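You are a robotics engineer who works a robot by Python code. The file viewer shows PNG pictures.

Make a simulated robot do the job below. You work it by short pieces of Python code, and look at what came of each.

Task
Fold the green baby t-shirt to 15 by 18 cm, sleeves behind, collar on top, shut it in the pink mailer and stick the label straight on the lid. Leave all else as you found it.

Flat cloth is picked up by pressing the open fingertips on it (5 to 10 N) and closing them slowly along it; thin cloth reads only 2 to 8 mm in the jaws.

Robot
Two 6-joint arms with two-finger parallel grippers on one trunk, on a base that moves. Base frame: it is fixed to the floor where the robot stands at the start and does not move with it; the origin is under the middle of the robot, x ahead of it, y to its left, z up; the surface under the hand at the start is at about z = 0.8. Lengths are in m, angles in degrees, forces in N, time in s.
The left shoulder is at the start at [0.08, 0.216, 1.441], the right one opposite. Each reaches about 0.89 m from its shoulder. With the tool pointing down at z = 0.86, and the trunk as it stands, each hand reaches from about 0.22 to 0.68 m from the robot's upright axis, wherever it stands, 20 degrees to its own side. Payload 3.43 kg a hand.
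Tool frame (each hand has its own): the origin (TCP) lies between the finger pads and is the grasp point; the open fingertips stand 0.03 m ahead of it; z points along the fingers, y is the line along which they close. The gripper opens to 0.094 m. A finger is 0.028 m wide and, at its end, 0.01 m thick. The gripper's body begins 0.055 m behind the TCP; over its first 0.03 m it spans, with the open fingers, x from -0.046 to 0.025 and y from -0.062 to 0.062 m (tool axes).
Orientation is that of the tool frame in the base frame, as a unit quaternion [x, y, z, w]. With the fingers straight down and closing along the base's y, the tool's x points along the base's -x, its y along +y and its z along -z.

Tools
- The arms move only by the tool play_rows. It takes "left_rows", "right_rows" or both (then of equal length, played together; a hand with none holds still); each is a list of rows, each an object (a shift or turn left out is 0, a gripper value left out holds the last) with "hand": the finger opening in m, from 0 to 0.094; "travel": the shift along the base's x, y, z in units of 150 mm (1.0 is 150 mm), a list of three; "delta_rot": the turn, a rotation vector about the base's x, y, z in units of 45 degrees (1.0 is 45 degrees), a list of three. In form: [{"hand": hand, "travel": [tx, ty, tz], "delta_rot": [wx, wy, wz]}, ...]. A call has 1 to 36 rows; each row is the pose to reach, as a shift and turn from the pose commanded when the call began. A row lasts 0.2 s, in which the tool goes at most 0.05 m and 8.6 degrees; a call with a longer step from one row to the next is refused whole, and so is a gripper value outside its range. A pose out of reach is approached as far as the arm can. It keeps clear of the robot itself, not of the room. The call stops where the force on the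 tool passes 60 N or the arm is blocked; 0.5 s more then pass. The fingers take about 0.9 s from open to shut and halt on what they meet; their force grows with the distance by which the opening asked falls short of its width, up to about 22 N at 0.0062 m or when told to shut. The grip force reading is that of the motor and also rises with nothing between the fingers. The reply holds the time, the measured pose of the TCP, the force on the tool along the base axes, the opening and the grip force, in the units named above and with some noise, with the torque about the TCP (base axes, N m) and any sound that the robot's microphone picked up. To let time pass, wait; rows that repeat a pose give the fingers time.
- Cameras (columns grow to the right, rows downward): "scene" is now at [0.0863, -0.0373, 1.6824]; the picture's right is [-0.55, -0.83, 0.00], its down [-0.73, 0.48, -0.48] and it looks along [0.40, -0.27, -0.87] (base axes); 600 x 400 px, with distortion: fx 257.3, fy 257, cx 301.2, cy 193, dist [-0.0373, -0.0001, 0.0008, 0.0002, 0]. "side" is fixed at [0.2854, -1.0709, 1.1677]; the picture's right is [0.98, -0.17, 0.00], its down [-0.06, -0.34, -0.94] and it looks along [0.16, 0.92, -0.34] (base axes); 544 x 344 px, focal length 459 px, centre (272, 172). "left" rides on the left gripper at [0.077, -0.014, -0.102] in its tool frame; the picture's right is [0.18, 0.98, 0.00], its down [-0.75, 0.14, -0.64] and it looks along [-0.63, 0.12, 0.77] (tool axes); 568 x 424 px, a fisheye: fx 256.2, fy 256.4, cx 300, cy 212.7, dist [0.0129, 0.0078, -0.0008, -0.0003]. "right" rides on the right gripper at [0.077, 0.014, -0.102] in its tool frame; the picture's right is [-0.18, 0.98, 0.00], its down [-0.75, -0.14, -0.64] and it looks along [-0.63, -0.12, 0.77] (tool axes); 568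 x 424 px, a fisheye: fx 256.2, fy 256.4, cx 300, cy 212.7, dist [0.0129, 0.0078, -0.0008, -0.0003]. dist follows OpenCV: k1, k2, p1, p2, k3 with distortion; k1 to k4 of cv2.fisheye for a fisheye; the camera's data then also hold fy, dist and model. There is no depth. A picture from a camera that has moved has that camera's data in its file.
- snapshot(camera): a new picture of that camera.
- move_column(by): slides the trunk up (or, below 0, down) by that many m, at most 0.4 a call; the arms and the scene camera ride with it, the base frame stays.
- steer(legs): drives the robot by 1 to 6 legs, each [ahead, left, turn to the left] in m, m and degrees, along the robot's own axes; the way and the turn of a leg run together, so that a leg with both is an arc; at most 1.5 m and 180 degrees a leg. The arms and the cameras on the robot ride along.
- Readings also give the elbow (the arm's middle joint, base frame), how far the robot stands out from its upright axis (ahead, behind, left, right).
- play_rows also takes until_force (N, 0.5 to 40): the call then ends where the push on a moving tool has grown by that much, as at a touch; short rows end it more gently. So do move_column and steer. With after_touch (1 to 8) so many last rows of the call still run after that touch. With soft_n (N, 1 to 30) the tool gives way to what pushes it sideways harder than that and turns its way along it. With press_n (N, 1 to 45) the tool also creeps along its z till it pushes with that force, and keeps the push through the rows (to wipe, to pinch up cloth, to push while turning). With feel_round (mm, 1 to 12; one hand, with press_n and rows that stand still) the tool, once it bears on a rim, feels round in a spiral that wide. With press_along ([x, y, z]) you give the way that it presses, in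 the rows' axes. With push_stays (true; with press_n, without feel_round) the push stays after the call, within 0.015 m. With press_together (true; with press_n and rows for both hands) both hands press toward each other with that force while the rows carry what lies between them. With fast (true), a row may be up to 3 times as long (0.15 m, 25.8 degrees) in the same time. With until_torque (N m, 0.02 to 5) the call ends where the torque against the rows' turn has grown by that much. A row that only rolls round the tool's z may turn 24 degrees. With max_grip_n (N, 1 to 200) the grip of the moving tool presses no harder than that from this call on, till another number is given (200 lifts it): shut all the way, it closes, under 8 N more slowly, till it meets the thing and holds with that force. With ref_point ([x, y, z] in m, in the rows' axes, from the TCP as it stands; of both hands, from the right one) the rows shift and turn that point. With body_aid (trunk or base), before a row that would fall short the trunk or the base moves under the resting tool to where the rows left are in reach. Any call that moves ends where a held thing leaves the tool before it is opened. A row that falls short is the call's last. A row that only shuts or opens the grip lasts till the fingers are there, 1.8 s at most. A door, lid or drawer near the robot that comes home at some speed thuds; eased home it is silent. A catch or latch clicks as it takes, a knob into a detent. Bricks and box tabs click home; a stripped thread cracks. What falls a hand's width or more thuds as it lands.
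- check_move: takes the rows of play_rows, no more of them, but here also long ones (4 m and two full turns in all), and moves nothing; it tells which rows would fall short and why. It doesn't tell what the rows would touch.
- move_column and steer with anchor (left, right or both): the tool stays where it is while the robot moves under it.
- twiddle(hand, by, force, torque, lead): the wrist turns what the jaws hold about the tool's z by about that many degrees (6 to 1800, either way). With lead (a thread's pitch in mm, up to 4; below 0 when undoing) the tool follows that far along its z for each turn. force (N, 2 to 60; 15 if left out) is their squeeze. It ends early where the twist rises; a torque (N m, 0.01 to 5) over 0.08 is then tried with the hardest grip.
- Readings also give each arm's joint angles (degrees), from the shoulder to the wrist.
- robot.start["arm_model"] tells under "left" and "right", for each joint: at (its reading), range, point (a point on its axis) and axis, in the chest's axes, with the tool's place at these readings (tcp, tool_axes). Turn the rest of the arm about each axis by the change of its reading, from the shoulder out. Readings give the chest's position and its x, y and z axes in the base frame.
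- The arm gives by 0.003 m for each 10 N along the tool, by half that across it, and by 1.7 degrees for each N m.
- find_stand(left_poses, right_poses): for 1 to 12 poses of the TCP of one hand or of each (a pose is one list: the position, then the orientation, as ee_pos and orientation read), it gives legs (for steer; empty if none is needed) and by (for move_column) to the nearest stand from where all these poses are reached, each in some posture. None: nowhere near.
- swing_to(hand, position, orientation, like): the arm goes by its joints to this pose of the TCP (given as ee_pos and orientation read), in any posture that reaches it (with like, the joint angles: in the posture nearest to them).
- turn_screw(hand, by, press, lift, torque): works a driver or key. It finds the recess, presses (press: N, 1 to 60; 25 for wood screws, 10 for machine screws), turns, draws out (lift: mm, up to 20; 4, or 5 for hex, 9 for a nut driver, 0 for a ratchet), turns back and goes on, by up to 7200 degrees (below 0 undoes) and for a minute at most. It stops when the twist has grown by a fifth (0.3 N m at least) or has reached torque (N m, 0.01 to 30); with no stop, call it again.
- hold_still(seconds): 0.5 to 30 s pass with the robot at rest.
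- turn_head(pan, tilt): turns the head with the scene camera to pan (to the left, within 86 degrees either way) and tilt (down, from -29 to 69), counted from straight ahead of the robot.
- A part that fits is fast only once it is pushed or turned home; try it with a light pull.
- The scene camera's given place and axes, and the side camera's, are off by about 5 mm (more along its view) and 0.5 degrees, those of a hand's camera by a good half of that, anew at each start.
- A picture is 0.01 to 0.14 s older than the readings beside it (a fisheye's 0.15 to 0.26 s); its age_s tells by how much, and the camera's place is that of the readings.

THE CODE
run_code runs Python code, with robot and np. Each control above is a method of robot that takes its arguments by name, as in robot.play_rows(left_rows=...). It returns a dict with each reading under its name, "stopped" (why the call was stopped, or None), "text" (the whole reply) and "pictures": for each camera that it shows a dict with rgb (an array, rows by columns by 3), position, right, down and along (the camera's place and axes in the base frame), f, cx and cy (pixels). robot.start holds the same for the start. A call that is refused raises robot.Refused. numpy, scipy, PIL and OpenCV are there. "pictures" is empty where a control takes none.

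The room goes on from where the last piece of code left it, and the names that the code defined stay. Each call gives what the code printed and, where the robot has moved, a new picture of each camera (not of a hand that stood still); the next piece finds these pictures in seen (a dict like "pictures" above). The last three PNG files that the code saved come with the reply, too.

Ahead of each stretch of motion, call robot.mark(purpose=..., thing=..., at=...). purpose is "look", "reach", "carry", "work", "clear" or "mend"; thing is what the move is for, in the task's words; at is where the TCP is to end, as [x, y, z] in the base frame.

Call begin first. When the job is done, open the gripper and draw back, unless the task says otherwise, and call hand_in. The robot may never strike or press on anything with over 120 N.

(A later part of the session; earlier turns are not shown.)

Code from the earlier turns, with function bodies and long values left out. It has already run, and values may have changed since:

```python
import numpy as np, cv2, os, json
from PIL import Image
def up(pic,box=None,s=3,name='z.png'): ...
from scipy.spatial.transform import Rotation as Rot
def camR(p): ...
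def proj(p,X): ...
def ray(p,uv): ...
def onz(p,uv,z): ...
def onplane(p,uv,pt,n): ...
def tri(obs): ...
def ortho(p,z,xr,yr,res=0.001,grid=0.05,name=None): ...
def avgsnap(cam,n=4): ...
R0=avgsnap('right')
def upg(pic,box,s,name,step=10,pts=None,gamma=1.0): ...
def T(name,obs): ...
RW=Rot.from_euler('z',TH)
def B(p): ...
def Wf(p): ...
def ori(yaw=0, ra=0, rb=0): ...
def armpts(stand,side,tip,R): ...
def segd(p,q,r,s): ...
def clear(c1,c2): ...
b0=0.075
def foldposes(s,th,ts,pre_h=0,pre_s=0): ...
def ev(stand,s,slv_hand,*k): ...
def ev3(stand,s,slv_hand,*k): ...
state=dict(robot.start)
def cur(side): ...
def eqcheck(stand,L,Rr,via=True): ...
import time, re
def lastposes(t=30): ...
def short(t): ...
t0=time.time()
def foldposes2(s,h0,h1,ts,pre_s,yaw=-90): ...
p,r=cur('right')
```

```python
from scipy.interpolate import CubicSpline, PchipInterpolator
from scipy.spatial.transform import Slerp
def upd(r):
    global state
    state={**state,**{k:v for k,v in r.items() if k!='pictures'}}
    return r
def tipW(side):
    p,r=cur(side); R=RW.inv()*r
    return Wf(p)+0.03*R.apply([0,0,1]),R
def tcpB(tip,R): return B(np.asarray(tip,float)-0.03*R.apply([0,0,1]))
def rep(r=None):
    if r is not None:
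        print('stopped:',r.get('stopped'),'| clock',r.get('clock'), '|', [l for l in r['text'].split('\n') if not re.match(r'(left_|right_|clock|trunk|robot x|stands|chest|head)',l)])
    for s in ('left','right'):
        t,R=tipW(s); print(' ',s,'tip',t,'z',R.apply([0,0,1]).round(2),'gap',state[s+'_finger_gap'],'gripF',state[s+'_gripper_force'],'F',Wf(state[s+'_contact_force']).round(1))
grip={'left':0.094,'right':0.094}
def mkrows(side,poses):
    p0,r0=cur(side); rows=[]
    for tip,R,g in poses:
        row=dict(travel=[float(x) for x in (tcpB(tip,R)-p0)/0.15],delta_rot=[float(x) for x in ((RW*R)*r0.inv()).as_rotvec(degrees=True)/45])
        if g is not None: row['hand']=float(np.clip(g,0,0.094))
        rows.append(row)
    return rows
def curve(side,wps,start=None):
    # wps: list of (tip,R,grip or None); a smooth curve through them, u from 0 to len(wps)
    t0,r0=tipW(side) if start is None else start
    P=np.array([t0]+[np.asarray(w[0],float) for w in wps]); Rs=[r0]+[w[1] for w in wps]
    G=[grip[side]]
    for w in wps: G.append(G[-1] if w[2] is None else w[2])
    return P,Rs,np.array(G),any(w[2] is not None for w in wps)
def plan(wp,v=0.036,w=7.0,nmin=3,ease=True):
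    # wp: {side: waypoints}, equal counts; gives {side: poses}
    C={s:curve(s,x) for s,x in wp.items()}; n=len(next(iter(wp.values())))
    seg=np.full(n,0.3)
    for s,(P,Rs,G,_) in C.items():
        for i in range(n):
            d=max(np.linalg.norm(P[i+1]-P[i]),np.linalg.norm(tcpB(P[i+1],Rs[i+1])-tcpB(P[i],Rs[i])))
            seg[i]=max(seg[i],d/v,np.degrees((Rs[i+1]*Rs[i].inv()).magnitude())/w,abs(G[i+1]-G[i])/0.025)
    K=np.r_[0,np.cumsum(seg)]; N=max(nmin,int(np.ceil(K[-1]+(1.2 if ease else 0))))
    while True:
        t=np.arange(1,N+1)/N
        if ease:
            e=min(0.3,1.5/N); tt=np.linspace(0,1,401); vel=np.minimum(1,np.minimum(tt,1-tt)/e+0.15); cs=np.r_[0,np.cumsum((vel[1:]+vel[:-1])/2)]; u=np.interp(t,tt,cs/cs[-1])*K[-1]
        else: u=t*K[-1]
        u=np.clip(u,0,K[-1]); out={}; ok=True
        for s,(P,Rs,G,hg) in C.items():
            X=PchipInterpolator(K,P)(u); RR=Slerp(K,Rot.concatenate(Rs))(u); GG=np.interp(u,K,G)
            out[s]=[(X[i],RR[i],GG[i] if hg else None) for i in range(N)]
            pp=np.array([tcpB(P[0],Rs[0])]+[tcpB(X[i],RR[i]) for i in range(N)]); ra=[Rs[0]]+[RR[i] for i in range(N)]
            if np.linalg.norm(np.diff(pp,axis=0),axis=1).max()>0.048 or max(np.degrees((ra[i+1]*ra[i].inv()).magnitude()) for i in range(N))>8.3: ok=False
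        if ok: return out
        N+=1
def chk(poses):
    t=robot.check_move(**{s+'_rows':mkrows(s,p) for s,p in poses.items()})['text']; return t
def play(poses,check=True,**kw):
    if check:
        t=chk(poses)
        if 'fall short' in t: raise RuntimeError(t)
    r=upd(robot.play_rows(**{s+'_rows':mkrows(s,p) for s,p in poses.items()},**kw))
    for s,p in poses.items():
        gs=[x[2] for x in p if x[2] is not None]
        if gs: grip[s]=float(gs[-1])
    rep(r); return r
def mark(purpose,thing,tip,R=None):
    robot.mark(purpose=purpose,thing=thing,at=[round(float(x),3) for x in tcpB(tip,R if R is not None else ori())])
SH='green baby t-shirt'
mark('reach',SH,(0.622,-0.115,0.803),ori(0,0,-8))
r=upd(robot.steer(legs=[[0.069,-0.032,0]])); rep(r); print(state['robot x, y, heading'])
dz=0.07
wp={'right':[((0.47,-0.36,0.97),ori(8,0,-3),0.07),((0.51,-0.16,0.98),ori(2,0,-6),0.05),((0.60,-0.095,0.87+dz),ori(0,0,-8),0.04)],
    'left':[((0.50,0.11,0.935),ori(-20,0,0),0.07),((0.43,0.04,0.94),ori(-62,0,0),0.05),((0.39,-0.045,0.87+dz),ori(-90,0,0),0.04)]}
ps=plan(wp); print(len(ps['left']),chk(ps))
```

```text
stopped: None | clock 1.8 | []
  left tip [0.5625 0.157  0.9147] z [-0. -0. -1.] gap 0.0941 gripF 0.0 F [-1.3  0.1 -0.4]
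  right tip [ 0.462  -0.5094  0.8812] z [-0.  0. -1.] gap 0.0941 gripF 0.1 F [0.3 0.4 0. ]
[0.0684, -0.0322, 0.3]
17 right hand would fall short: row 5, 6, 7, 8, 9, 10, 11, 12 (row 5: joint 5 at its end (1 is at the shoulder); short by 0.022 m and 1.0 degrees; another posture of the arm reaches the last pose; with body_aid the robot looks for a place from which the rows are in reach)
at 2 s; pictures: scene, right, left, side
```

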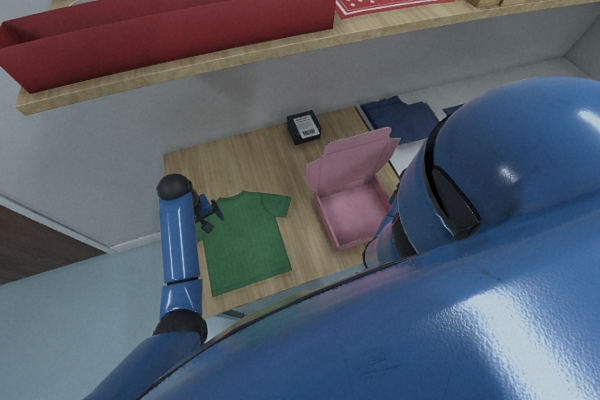

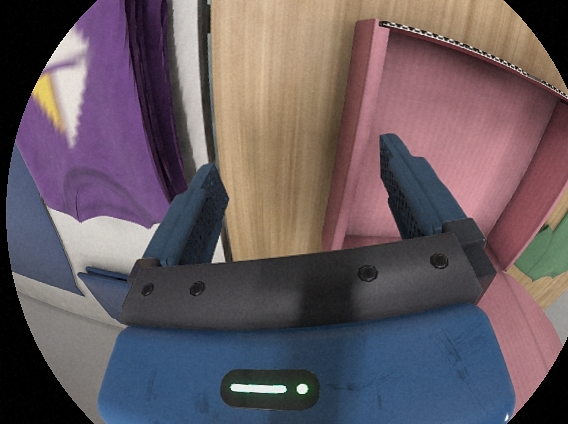

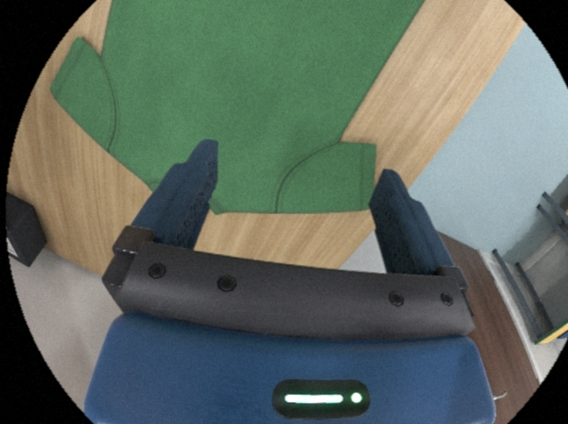

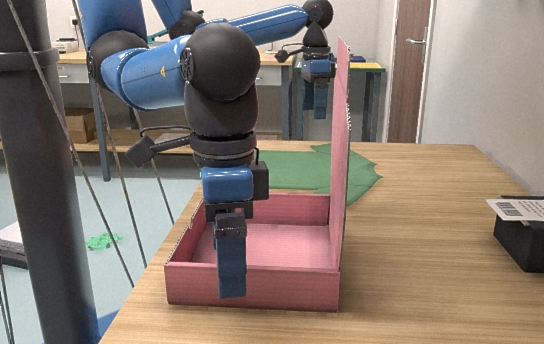

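```python
S1=avgsnap('scene',8); L1=avgsnap('left'); R1=avgsnap('right')
wp={'right':[((0.49,-0.36,0.92),ori(8,0,-8),0.07),((0.53,-0.15,0.93),ori(2,0,-10),0.05),((0.60,-0.09,0.86+dz),ori(0,0,-8),0.04)],
    'left':[((0.51,0.11,0.92),ori(-15,0,0),0.07),((0.44,0.04,0.925),ori(-58,0,0),0.05),((0.395,-0.04,0.86+dz),ori(-90,0,0),0.04)]}
ps=plan(wp); t=chk(ps); print(len(ps['left']),t)
def stand():
    x,y,h=state['robot x, y, heading']; w=Wf([x,y,0]); return (w[0],w[1],h+14.7,state['chest position'][2])
def lidclear(side,poses,st=None):
    st=st or stand(); segs=[(np.array([0.59,b,0.87]),np.array([0.59,b,zt]),0.002) for b,zt in [(-0.183,1.047)]+[(b,1.125) for b in np.arange(-0.235,-0.47,-0.02)]+[(-0.51,1.047)]]
    return [round(float(clear(armpts(st,side,t,R)[0],segs)),3) for t,R,g in poses]
print(lidclear('right',ps['right']))
print([round(float(clear(armpts(stand(),'left',l[0],l[1])[0],armpts(stand(),'right',r[0],r[1])[0])),3) for l,r in zip(ps['left'],ps['right'])])
```

```text
17 every row is in reach
[0.077, 0.074, 0.073, 0.07, 0.069, 0.065, 0.061, 0.056, 0.052, 0.047, 0.042, 0.033, 0.023, 0.016, 0.014, 0.015, 0.016]
[0.322, 0.319, 0.305, 0.291, 0.279, 0.273, 0.237, 0.194, 0.154, 0.121, 0.1, 0.085, 0.065, 0.051, 0.026, 0.016, 0.019]
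at 2 s; pictures: scene, side
```

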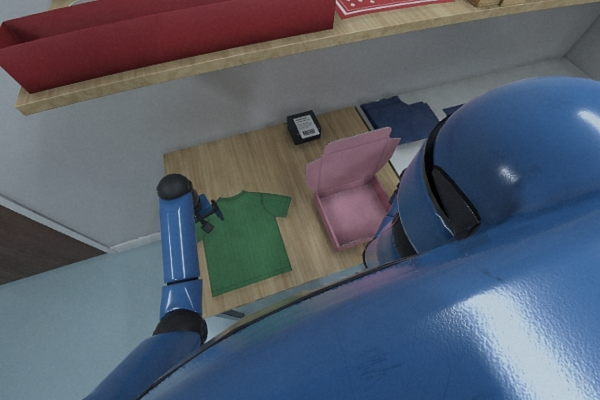

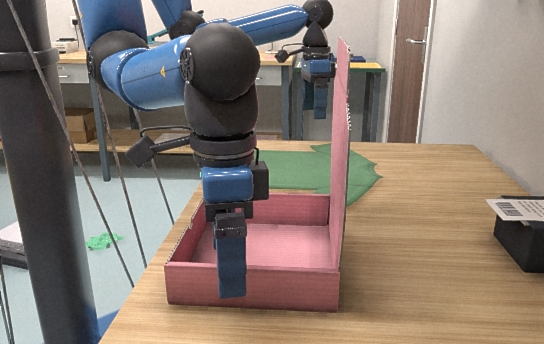

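```python
wp={'right':[((0.485,-0.36,0.92),ori(8,0,-8),0.07),((0.52,-0.15,0.93),ori(2,0,-10),0.05),((0.605,-0.09,0.86+dz),ori(0,0,-8),0.04)],
    'left':[((0.51,0.11,0.92),ori(-15,0,0),0.07),((0.44,0.05,0.925),ori(-58,0,0),0.05),((0.39,-0.025,0.86+dz),ori(-90,0,0),0.04)]}
play(plan(wp))
r=upd(robot.move_column(by=-dz)); rep(r); print(state['chest position'])
def orthoW(p,z,ar,br,res=0.0005,grid=0.02,name=None,gamma=1.0,marks=None):
    As=np.arange(ar[1],ar[0],-res); Bs=np.arange(br[1],br[0],-res)
    X,Y=np.meshgrid(As,Bs,indexing='ij'); Pw=np.stack([X,Y,np.full_like(X,z)],-1)
    uv=np.nan_to_num(proj(p,B(Pw.reshape(-1,3)).reshape(Pw.shape)),nan=-10).astype(np.float32)
    im=cv2.remap(np.ascontiguousarray(p['rgb']),uv[...,0],uv[...,1],cv2.INTER_CUBIC)
    if gamma!=1: im=(255*(im/255.)**gamma).astype(np.uint8)
    if grid:
        ov=im.copy(); xa=np.arange(np.ceil(ar[0]/grid)*grid,ar[1],grid); yb=np.arange(np.ceil(br[0]/grid)*grid,br[1],grid)
        for x in xa: r=int(round((ar[1]-x)/res)); cv2.line(ov,(0,r),(im.shape[1],r),(255,255,255),1)
        for y in yb: c=int(round((br[1]-y)/res)); cv2.line(ov,(c,0),(c,im.shape[0]),(255,255,255),1)
        im=cv2.addWeighted(im,0.82,ov,0.18,0)
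        for x in xa: cv2.putText(im,'%.2f'%x,(2,int(round((ar[1]-x)/res))-2),0,0.35,(255,255,0),1)
        for y in yb: cv2.putText(im,'%.2f'%y,(int(round((br[1]-y)/res))+1,12),0,0.33,(255,255,0),1)
    for m in marks or []:
        q=np.array([[(br[1]-y)/res,(ar[1]-x)/res] for x,y in m]).round().astype(np.int32)
        if len(q)==1: cv2.circle(im,tuple(q[0]),4,(255,0,255),1)
        else: cv2.polylines(im,[q],True,(255,0,255),1)
    if name: Image.fromarray(im).save(name)
    return im
def save(name,*ims):
    h=max(i.shape[0] for i in ims); Image.fromarray(np.hstack([np.pad(i,((0,h-i.shape[0]),(0,4),(0,0))) for i in ims])).save(name)
L2=avgsnap('left'); R2=avgsnap('right'); S2=avgsnap('scene')
save('a.png',orthoW(L2,0.802,(0.3,0.6),(-0.14,0.12)),orthoW(R2,0.802,(0.48,0.78),(-0.2,0.1)))
save('b.png',orthoW(S1,0.802,(0.3,0.78),(-0.2,0.32),0.0007),orthoW(L1,0.802,(0.3,0.78),(-0.2,0.32),0.0007))
```

```text
stopped: None | clock 5.6 | ["left joints allow a turn about the tool's z of: [120.0, -130.0]", "right joints allow a turn about the tool's z of: [150.0, -180.0]"]
  left tip [ 0.3878 -0.0245  0.9309] z [-0.  0. -1.] gap 0.0399 gripF 0.1 F [ 0.5  0.6 -0.2]
  right tip [ 0.6036 -0.0899  0.9316] z [ 0.14 -0.   -0.99] gap 0.0409 gripF 0.1 F [-0.3 -0.7 -1.2]
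stopped: None | clock 7.0 | []
  left tip [ 0.3882 -0.0244  0.8617] z [-0. -0. -1.] gap 0.0399 gripF 0.2 F [-0.2 -0.1  0.2]
  right tip [ 0.6033 -0.0895  0.8619] z [ 0.14 -0.   -0.99] gap 0.0409 gripF 0.1 F [ 0.3 -0.7  0. ]
[0.0687, -0.0315, 1.371]
at 7 s; pictures: scene, right, left, side, a.png, b.png
```

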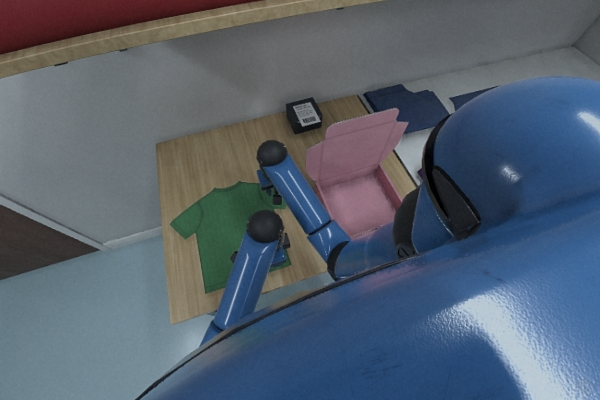

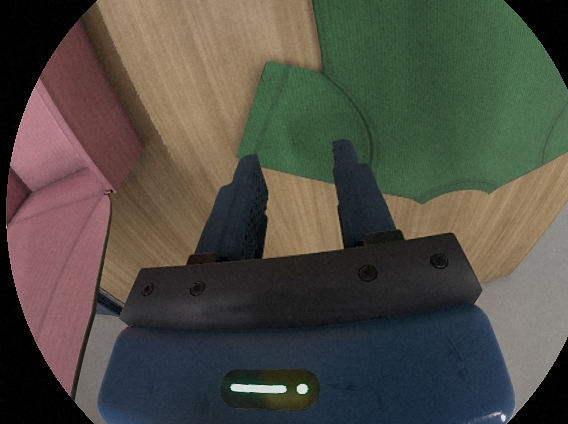

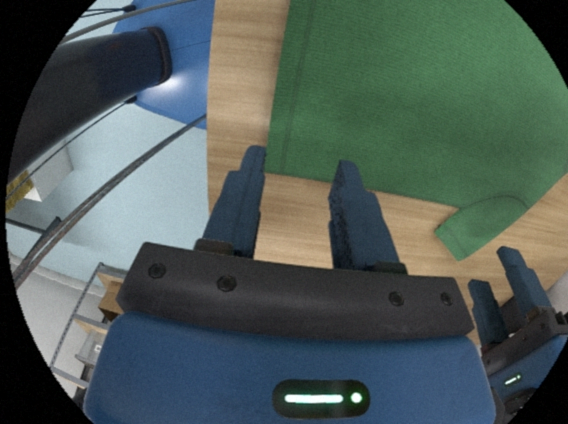

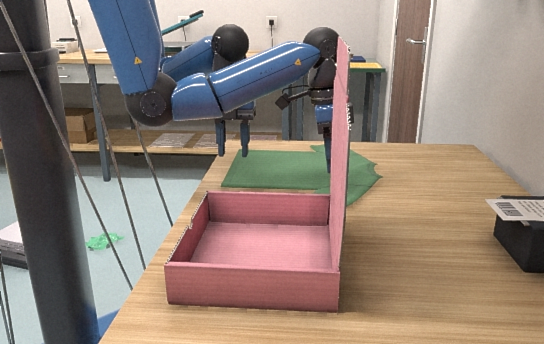

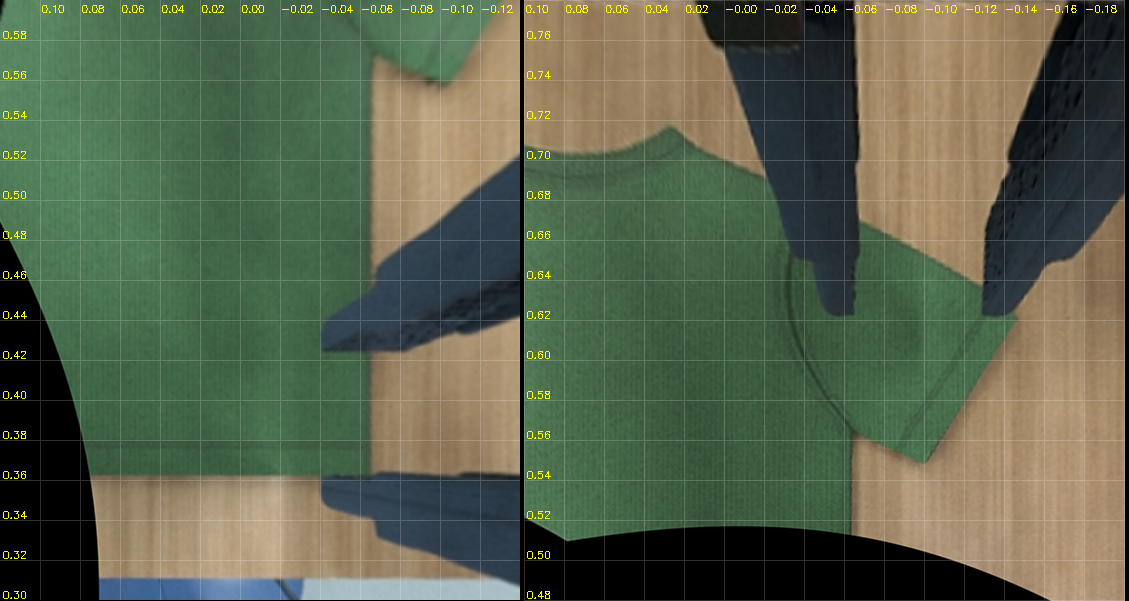

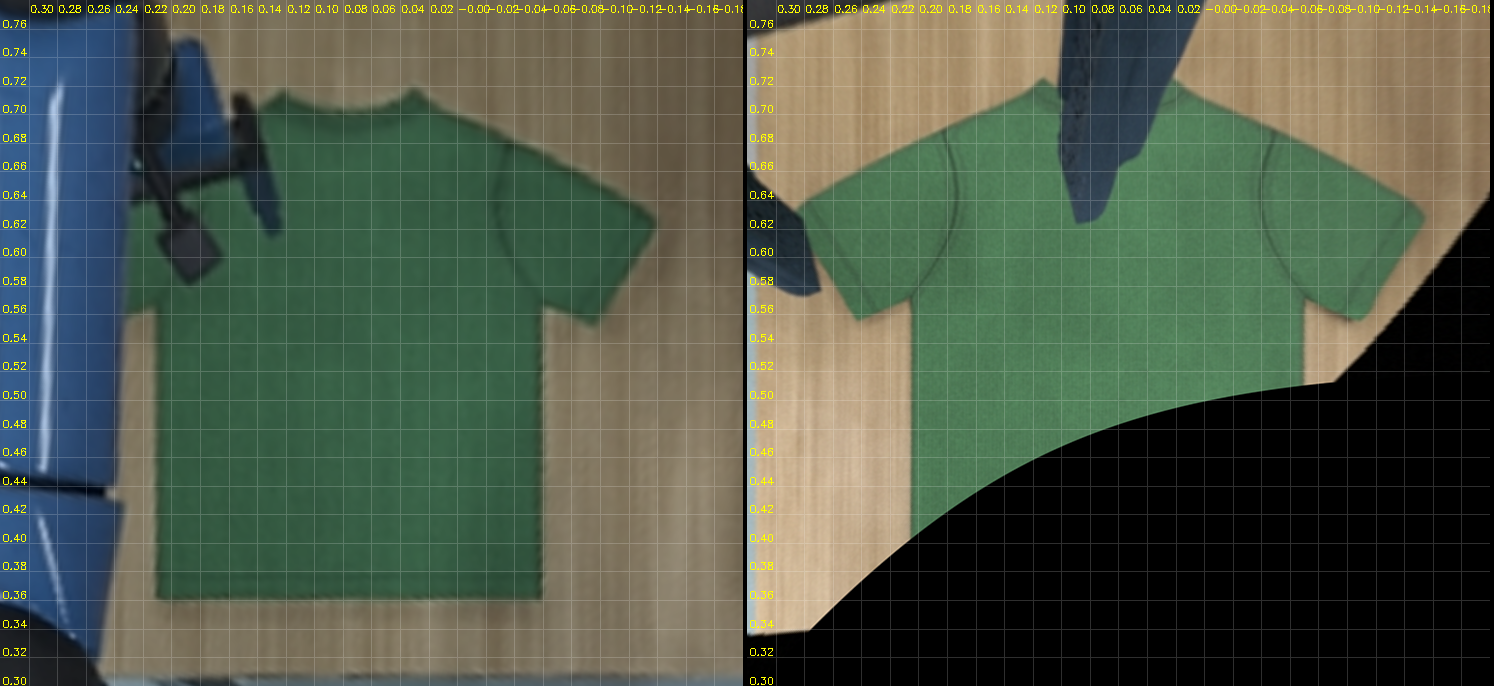

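```python
upg(R2,(215,30,520,215),4.5,'a.png',step=20,gamma=0.7)
upg(L2,(230,90,540,280),4.5,'b.png',step=20,gamma=0.7)
def TW(name,obs):
    X,e=tri(obs); print(name,Wf(X),e); return Wf(X)
TW('slvRb',[(R2,(266,61.5)),(L2,(433.5,232)),(L1,(80,37))])
TW('armR',[(R2,(324,71.5)),(L2,(459,208.5)),(L1,(102.5,56.5))])
TW('slvRt',[(R2,(237,155)),(L2,(459.5,261)),(L1,(50.5,89))])
```

```text
slvRb [ 0.551  -0.0992  0.8088] [array([2.1, 4.9]), array([-0.5, -0.4]), array([ 0.1, -2.9])]
armR [ 0.5665 -0.0632  0.8071] [array([1.4, 5.6]), array([-0.3, -0.7]), array([ 0.4, -3.4])]
slvRt [ 0.6196 -0.1408  0.8112] [array([2.9, 4.9]), array([-1.6,  0.1]), array([ 0.6, -2.3])]
at 7 s; pictures: a.png, b.png
```

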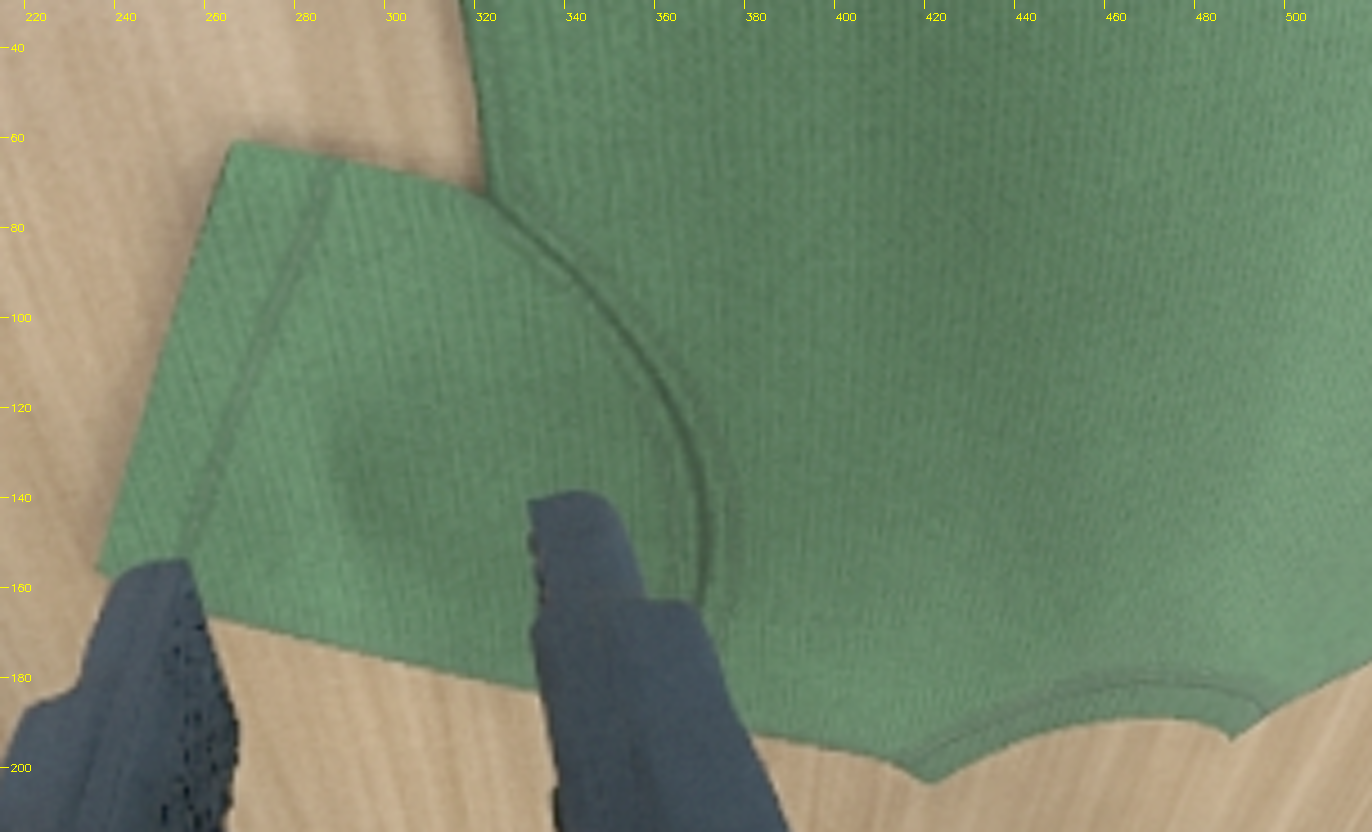

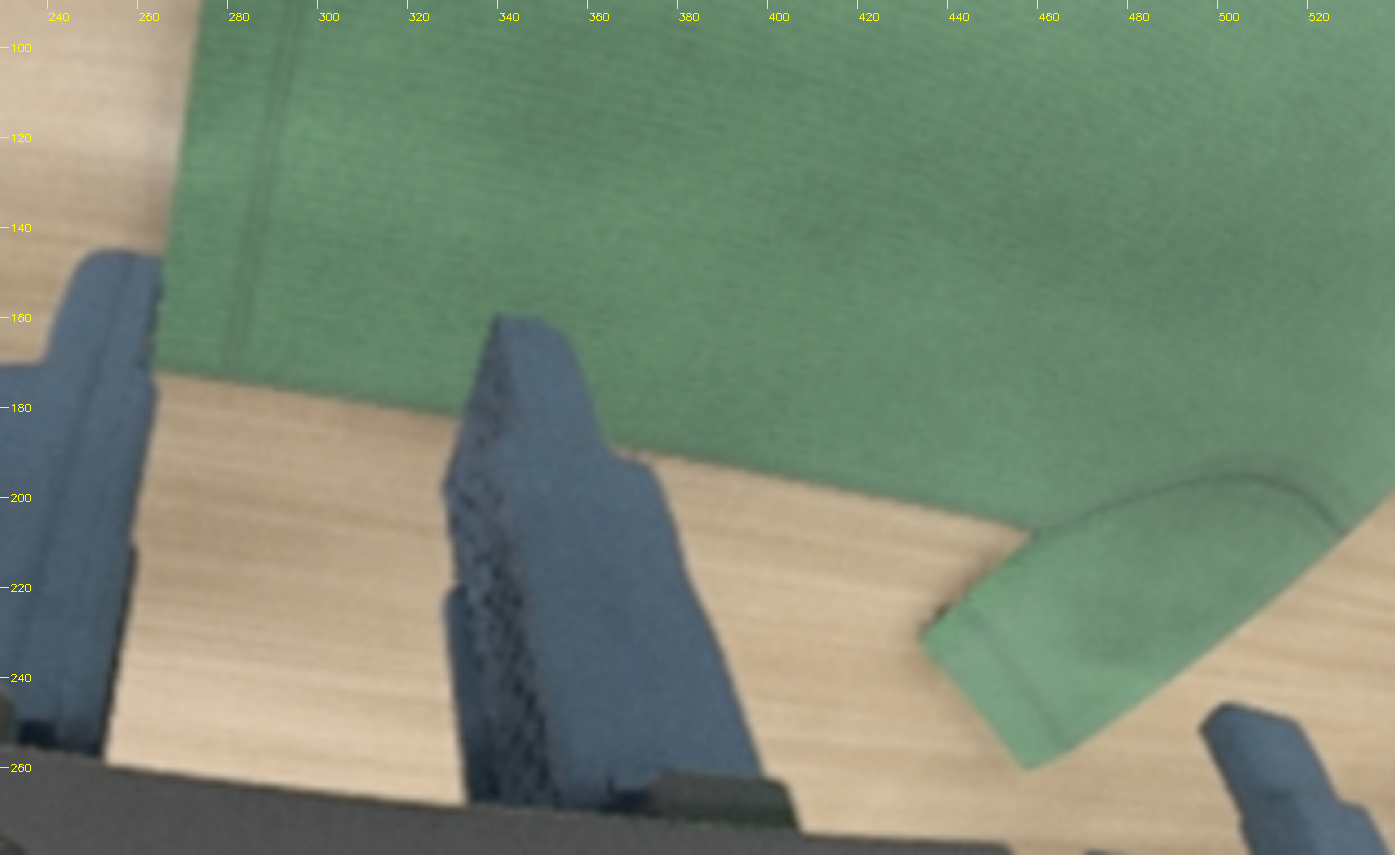

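```python
G0=0.042
tR=np.array([0.626,-0.107,0.808]); tL=np.array([0.389,-0.0615,0.806])
mark('reach',SH,tR,ori(0,0,-8))
play(plan({'right':[(tR+[-0.002,0.002,0.02],ori(0,0,-8),G0),(tR,ori(0,0,-8),G0)],'left':[(tL+[0,0.006,0.02],ori(-90),G0),(tL,ori(-90),G0)]},v=0.022))
def pinch(dirs,g0,n0=4,press=7,gend=0.006,**kw):
    # dirs: side -> unit way (table frame) toward the finger that is to stay put
    gs=list(np.arange(g0-0.004,0.0059,-0.004))+[0.0,0.0]; poses={}
    for s,d in dirs.items():
        t,R=tipW(s); d=np.array(d,float)
        poses[s]=[(t,R,g0)]*n0+[(t+d*(g0-max(g,gend))/2,R,g) for g in gs]
    return play(poses,press_n=press,**kw)
mark('work',SH,tR+[0,0.018,-0.005],ori(0,0,-8))
r=pinch({'right':(0,1,0),'left':(1,0,0)},G0)
```

```text
Traceback (most recent call last):
  File "code15", line 5, in <module>
    play(plan({'right':[(tR+[-0.002,0.002,0.02],ori(0,0,-8),G0),(tR,ori(0,0,-8),G0)],'left':[(tL+[0,0.006,0.02],ori(-90),G0),(tL,ori(-90),G0)]},v=0.022))
    ~~~~^^^^^^^^^^^^^^^^^^^^^^^^^^^^^^^^^^^^^^^^^^^^^^^^^^^^^^^^^^^^^^^^^^^^^^^^^^^^^^^^^^^^^^^^^^^^^^^^^^^^^^^^^^^^^^^^^^^^^^^^^^^^^^^^^^^^^^^^^^^^^^^^^
  File "code11", line 59, in play
    if 'fall short' in t: raise RuntimeError(t)
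                          ^^^^^^^^^^^^^^^^^^^^^
RuntimeError: left hand would fall short: row 3, 4, 5 (row 3: the arm would meet the robot's body; short by 0.009 m and 0.0 degrees; no clear posture reaches the last pose from here; it does with the base -0.071 m ahead and -0.071 to the left; it does with the tool turned by [-13.0, -8.0, 0.0] degrees about the base axes; with body_aid the robot looks for a place from which the rows are in reach)
at 7 s; pictures: scene, side
```

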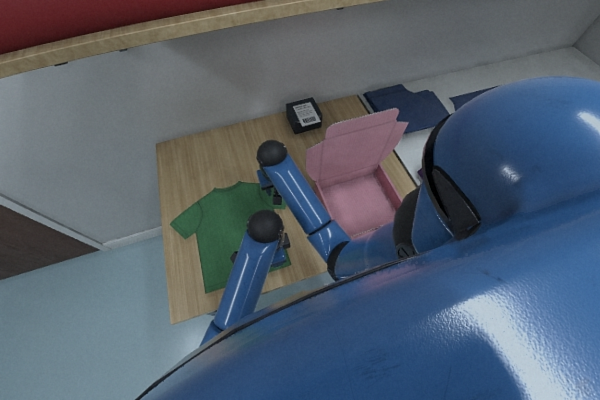

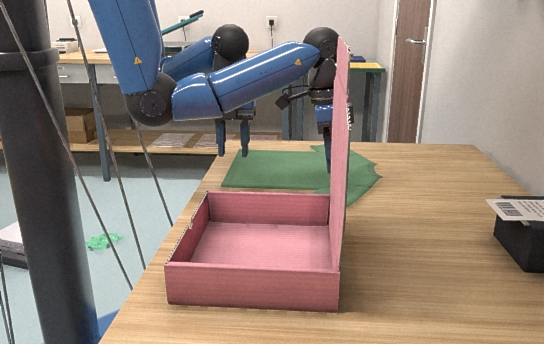

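```python
RL=ori(-90,-6); RR=ori(0,0,-8)
ps=plan({'right':[(tR+[-0.002,0.002,0.02],RR,G0),(tR,RR,G0)],'left':[(tL+[0,0.006,0.02],RL,G0),(tL,RL,G0)]},v=0.022)
def sidefold(s,hL,hR,eL,eR,RL0,RL1,RR0,RR1,N=12,kh=0.8):
    out={'left':[],'right':[]}
    for i in range(1,N+1):
        f=i/N; f=0.5*f+0.5*(f*f*(3-2*f)); ph=np.pi*f; w=(1-np.cos(ph))/2
        for side,h,e,Ra,Rb in (('left',hL,eL,RL0,RL1),('right',hR,eR,RR0,RR1)):
            h=np.array(h,float); e=np.array(e,float); p=h+(e-h)*w; rad=np.linalg.norm((e-h)[:2])/2
            p[2]=h[2]+(e[2]-h[2])*f+kh*rad*np.sin(ph)
            out[side].append((p,Slerp([0,1],Rot.concatenate([Ra,Rb]))(f),None))
    return out
fs=sidefold(-1,tL+[0.018,0,-0.004],tR+[0,0.018,-0.006],(0.405,0.052,0.818),(0.626,0.078,0.82),RL,ori(-90,-38),RR,ori(0,-28,-8))
t=chk({s:ps[s]+[(ps[s][-1][0]-[0,0,0.007],ps[s][-1][1],None)]+fs[s] for s in ps}); print(t)
def pinch(dirs,g0,n0=4,press=7,gend=0.006,**kw):
    gs=list(np.arange(g0-0.004,0.0059,-0.004))+[0.0,0.0]; poses={}
    for s,d in dirs.items():
        t,R=tipW(s); d=np.array(d,float)
        poses[s]=[(t,R,g0)]*n0+[(t+d*(g0-max(g,gend))/2,R,g) for g in gs]
    return play(poses,press_n=press,**kw)
if 'fall short' not in t:
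    play(ps)
    mark('work',SH,tR+[0,0.018,-0.005],RR)
    r=pinch({'right':(0,1,0),'left':(1,0,0)},G0)
```

```text
every row is in reach
stopped: None | clock 8.8 | ["left joints allow a turn about the tool's z of: [120.0, -140.0]", "right joints allow a turn about the tool's z of: [150.0, -180.0]"]
  left tip [ 0.3886 -0.0621  0.8052] z [ 0.   -0.11 -0.99] gap 0.0409 gripF 0.2 F [-1.4  0.2  1.2]
  right tip [ 0.626  -0.1074  0.8076] z [ 0.14 -0.   -0.99] gap 0.0409 gripF 0.0 F [ 0.5 -0.1  0.5]
stopped: None | clock 16.8 | ["left joints allow a turn about the tool's z of: [120.0, -130.0]", "right joints allow a turn about the tool's z of: [150.0, -180.0]"]
  left tip [ 0.406  -0.063   0.8036] z [ 0.   -0.1  -0.99] gap 0.0059 gripF 5.6 F [-4.4  0.4  7.1]
  right tip [ 0.6265 -0.0897  0.8044] z [ 0.14 -0.   -0.99] gap 0.0046 gripF 3.1 F [ 0.4 -2.1  6.9]
at 17 s; pictures: scene, right, left, side
```

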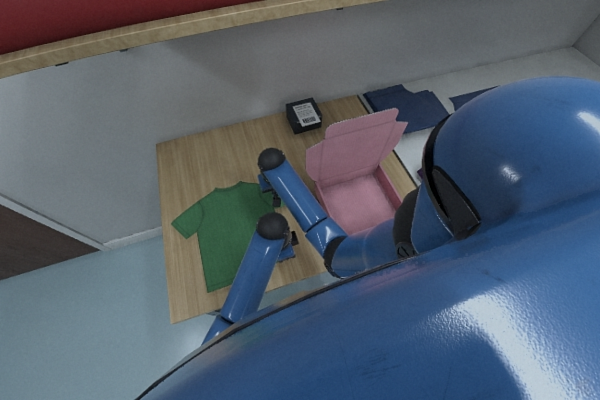

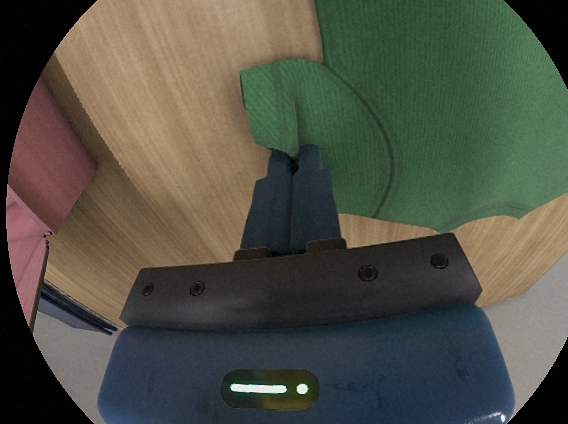

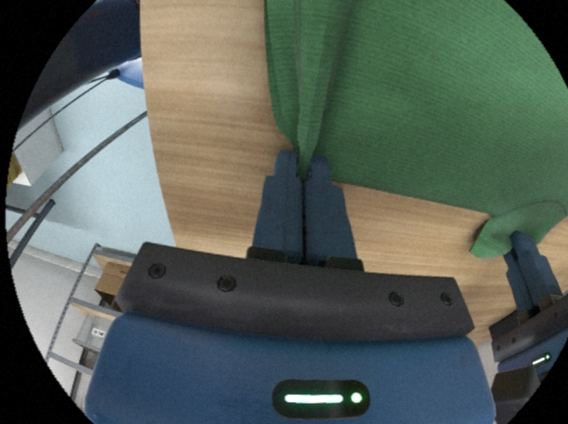

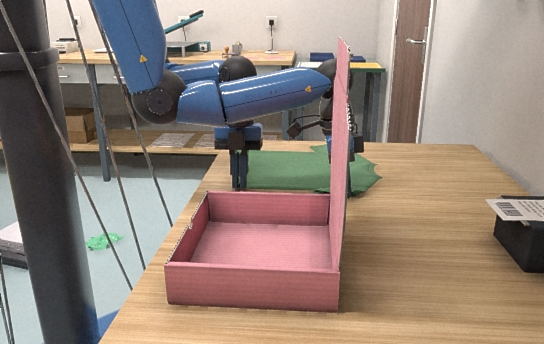

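```python
L3=avgsnap('left'); R3=avgsnap('right'); S3=avgsnap('scene',6)
upg(R3,(200,20,420,220),4,'a.png',step=20,gamma=0.7)
upg(L3,(220,0,400,220),4,'b.png',step=20,gamma=0.7)
save('c.png',orthoW(S3,0.804,(0.3,0.78),(-0.2,0.32),0.0007,gamma=0.7),orthoW(R3,0.804,(0.48,0.78),(-0.2,0.2),0.0007,gamma=0.7))
r=robot.snapshot(camera='scene'); print(r['text'][:1200])
```

```text
taken
at 17 s; pictures: a.png, b.png, c.png
```

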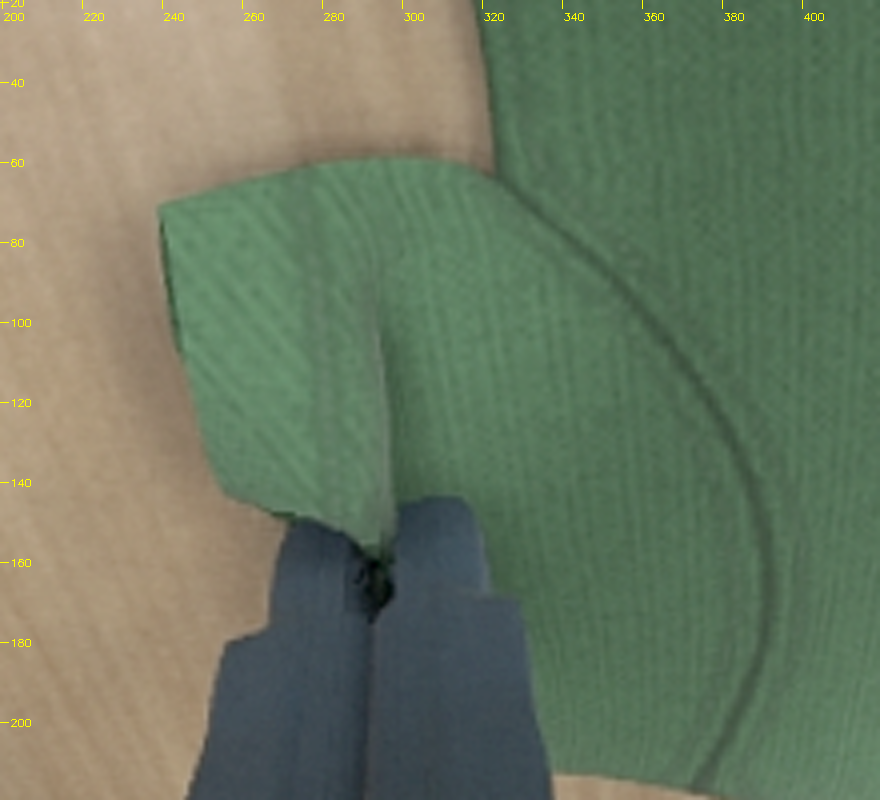

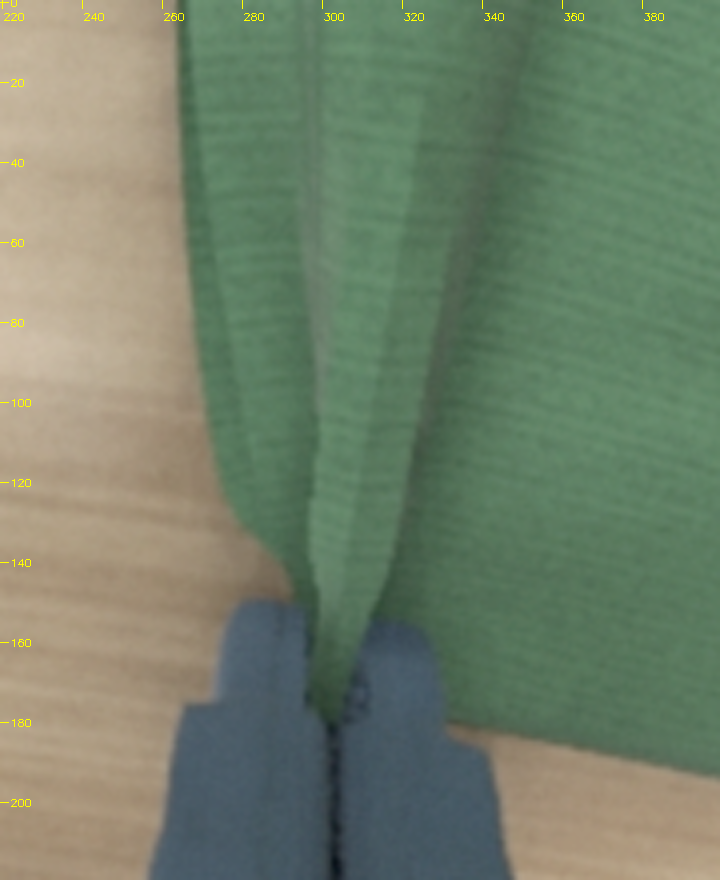

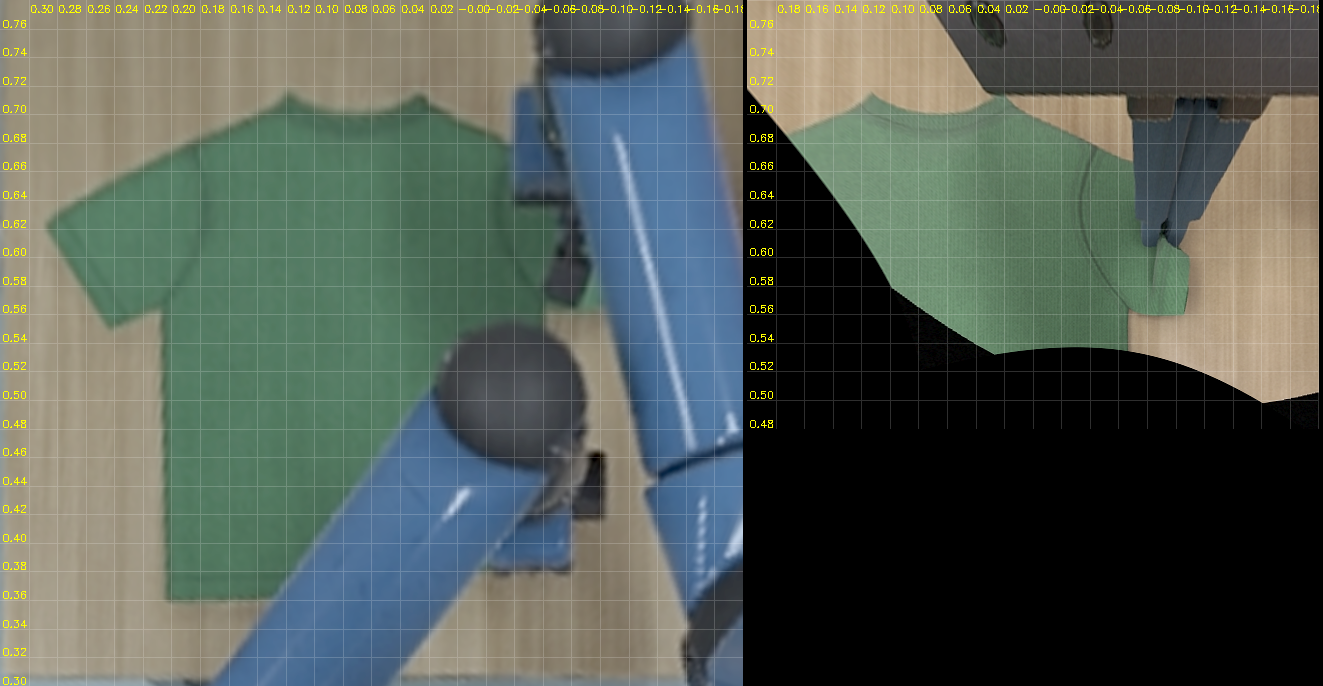

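```python
hL,RL0=tipW('left'); hR,RR0=tipW('right')
eL=np.array([0.404,0.040,0.822]); eR=np.array([0.626,0.076,0.824])
fs=sidefold(-1,hL,hR,eL,eR,RL0,ori(-90,-38),RR0,ori(0,-28,-8),N=13,kh=0.75)
mark('work',SH,eR,ori(0,-28,-8))
play(fs)
def look(n=4,ar=(0.3,0.78),br=(-0.16,0.32),z=0.808):
    global Ln,Rn,Sn,Dn
    Ln=avgsnap('left',n); Rn=avgsnap('right',n); Sn=avgsnap('scene',6); Dn=avgsnap('side',n)
    save('a.png',*[orthoW(p,z,ar,br,0.0009,gamma=0.75,grid=0.04) for p in (Sn,Ln,Rn)])
look(); upg(Dn,(200,110,400,230),6,'b.png',step=0)
```

```text
stopped: None | clock 19.8 | ["left joints allow a turn about the tool's z of: [90.0, -250.0]", "right joints allow a turn about the tool's z of: [130.0, -210.0]"]
  left tip [0.4045 0.041  0.8187] z [ 0.   -0.62 -0.79] gap 0.0046 gripF 2.6 F [-1.1 -3.   2.6]
  right tip [0.6254 0.0762 0.8199] z [ 0.14 -0.46 -0.88] gap 0.0042 gripF 2.7 F [-0.3 -1.4  1.6]
at 20 s; pictures: scene, right, left, side, a.png, b.png
```

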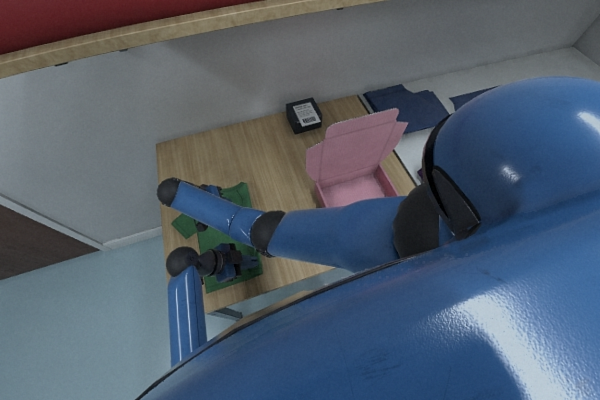

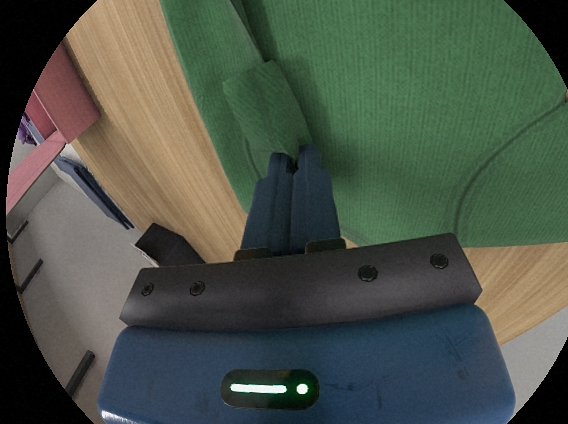

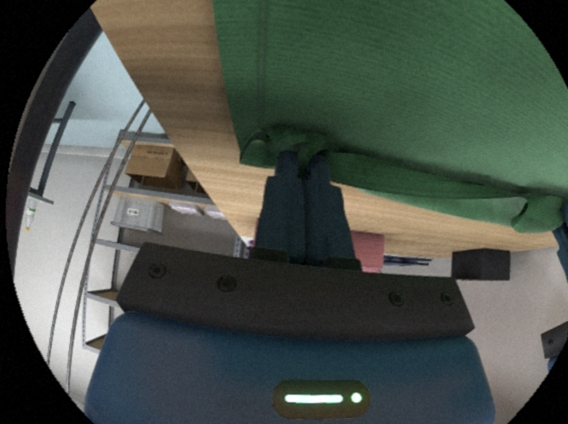

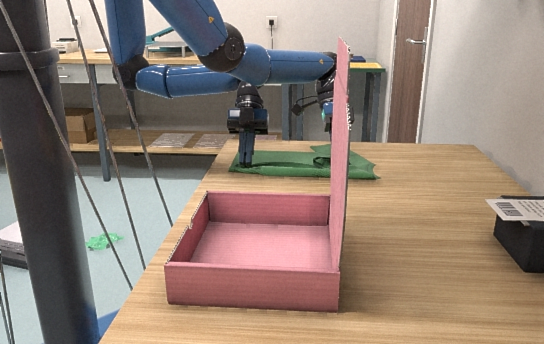

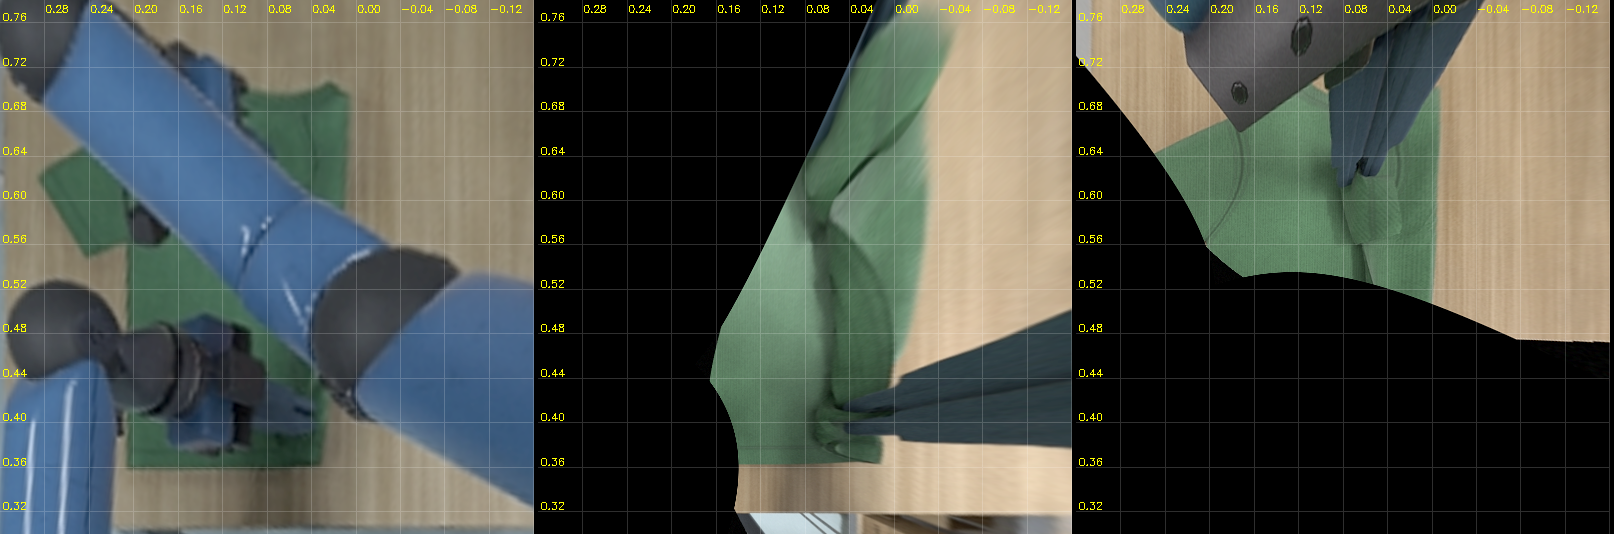

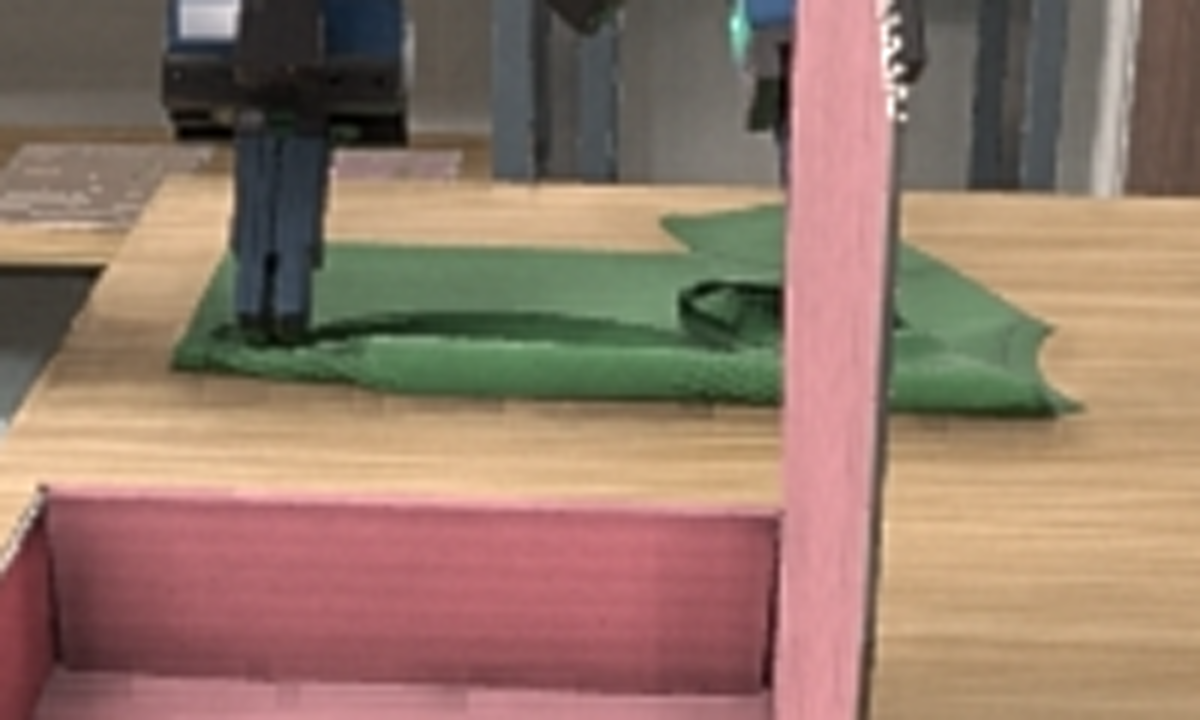

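```python
upg(Ln,(220,90,568,260),4.2,'a.png',step=20,gamma=0.55)
upg(Rn,(150,0,400,230),4,'b.png',step=20,gamma=0.6)
upg(Sn,(165,170,275,300),8,'c.png',step=10,gamma=0.6)
```

```text
at 20 s; pictures: a.png, b.png, c.png
```

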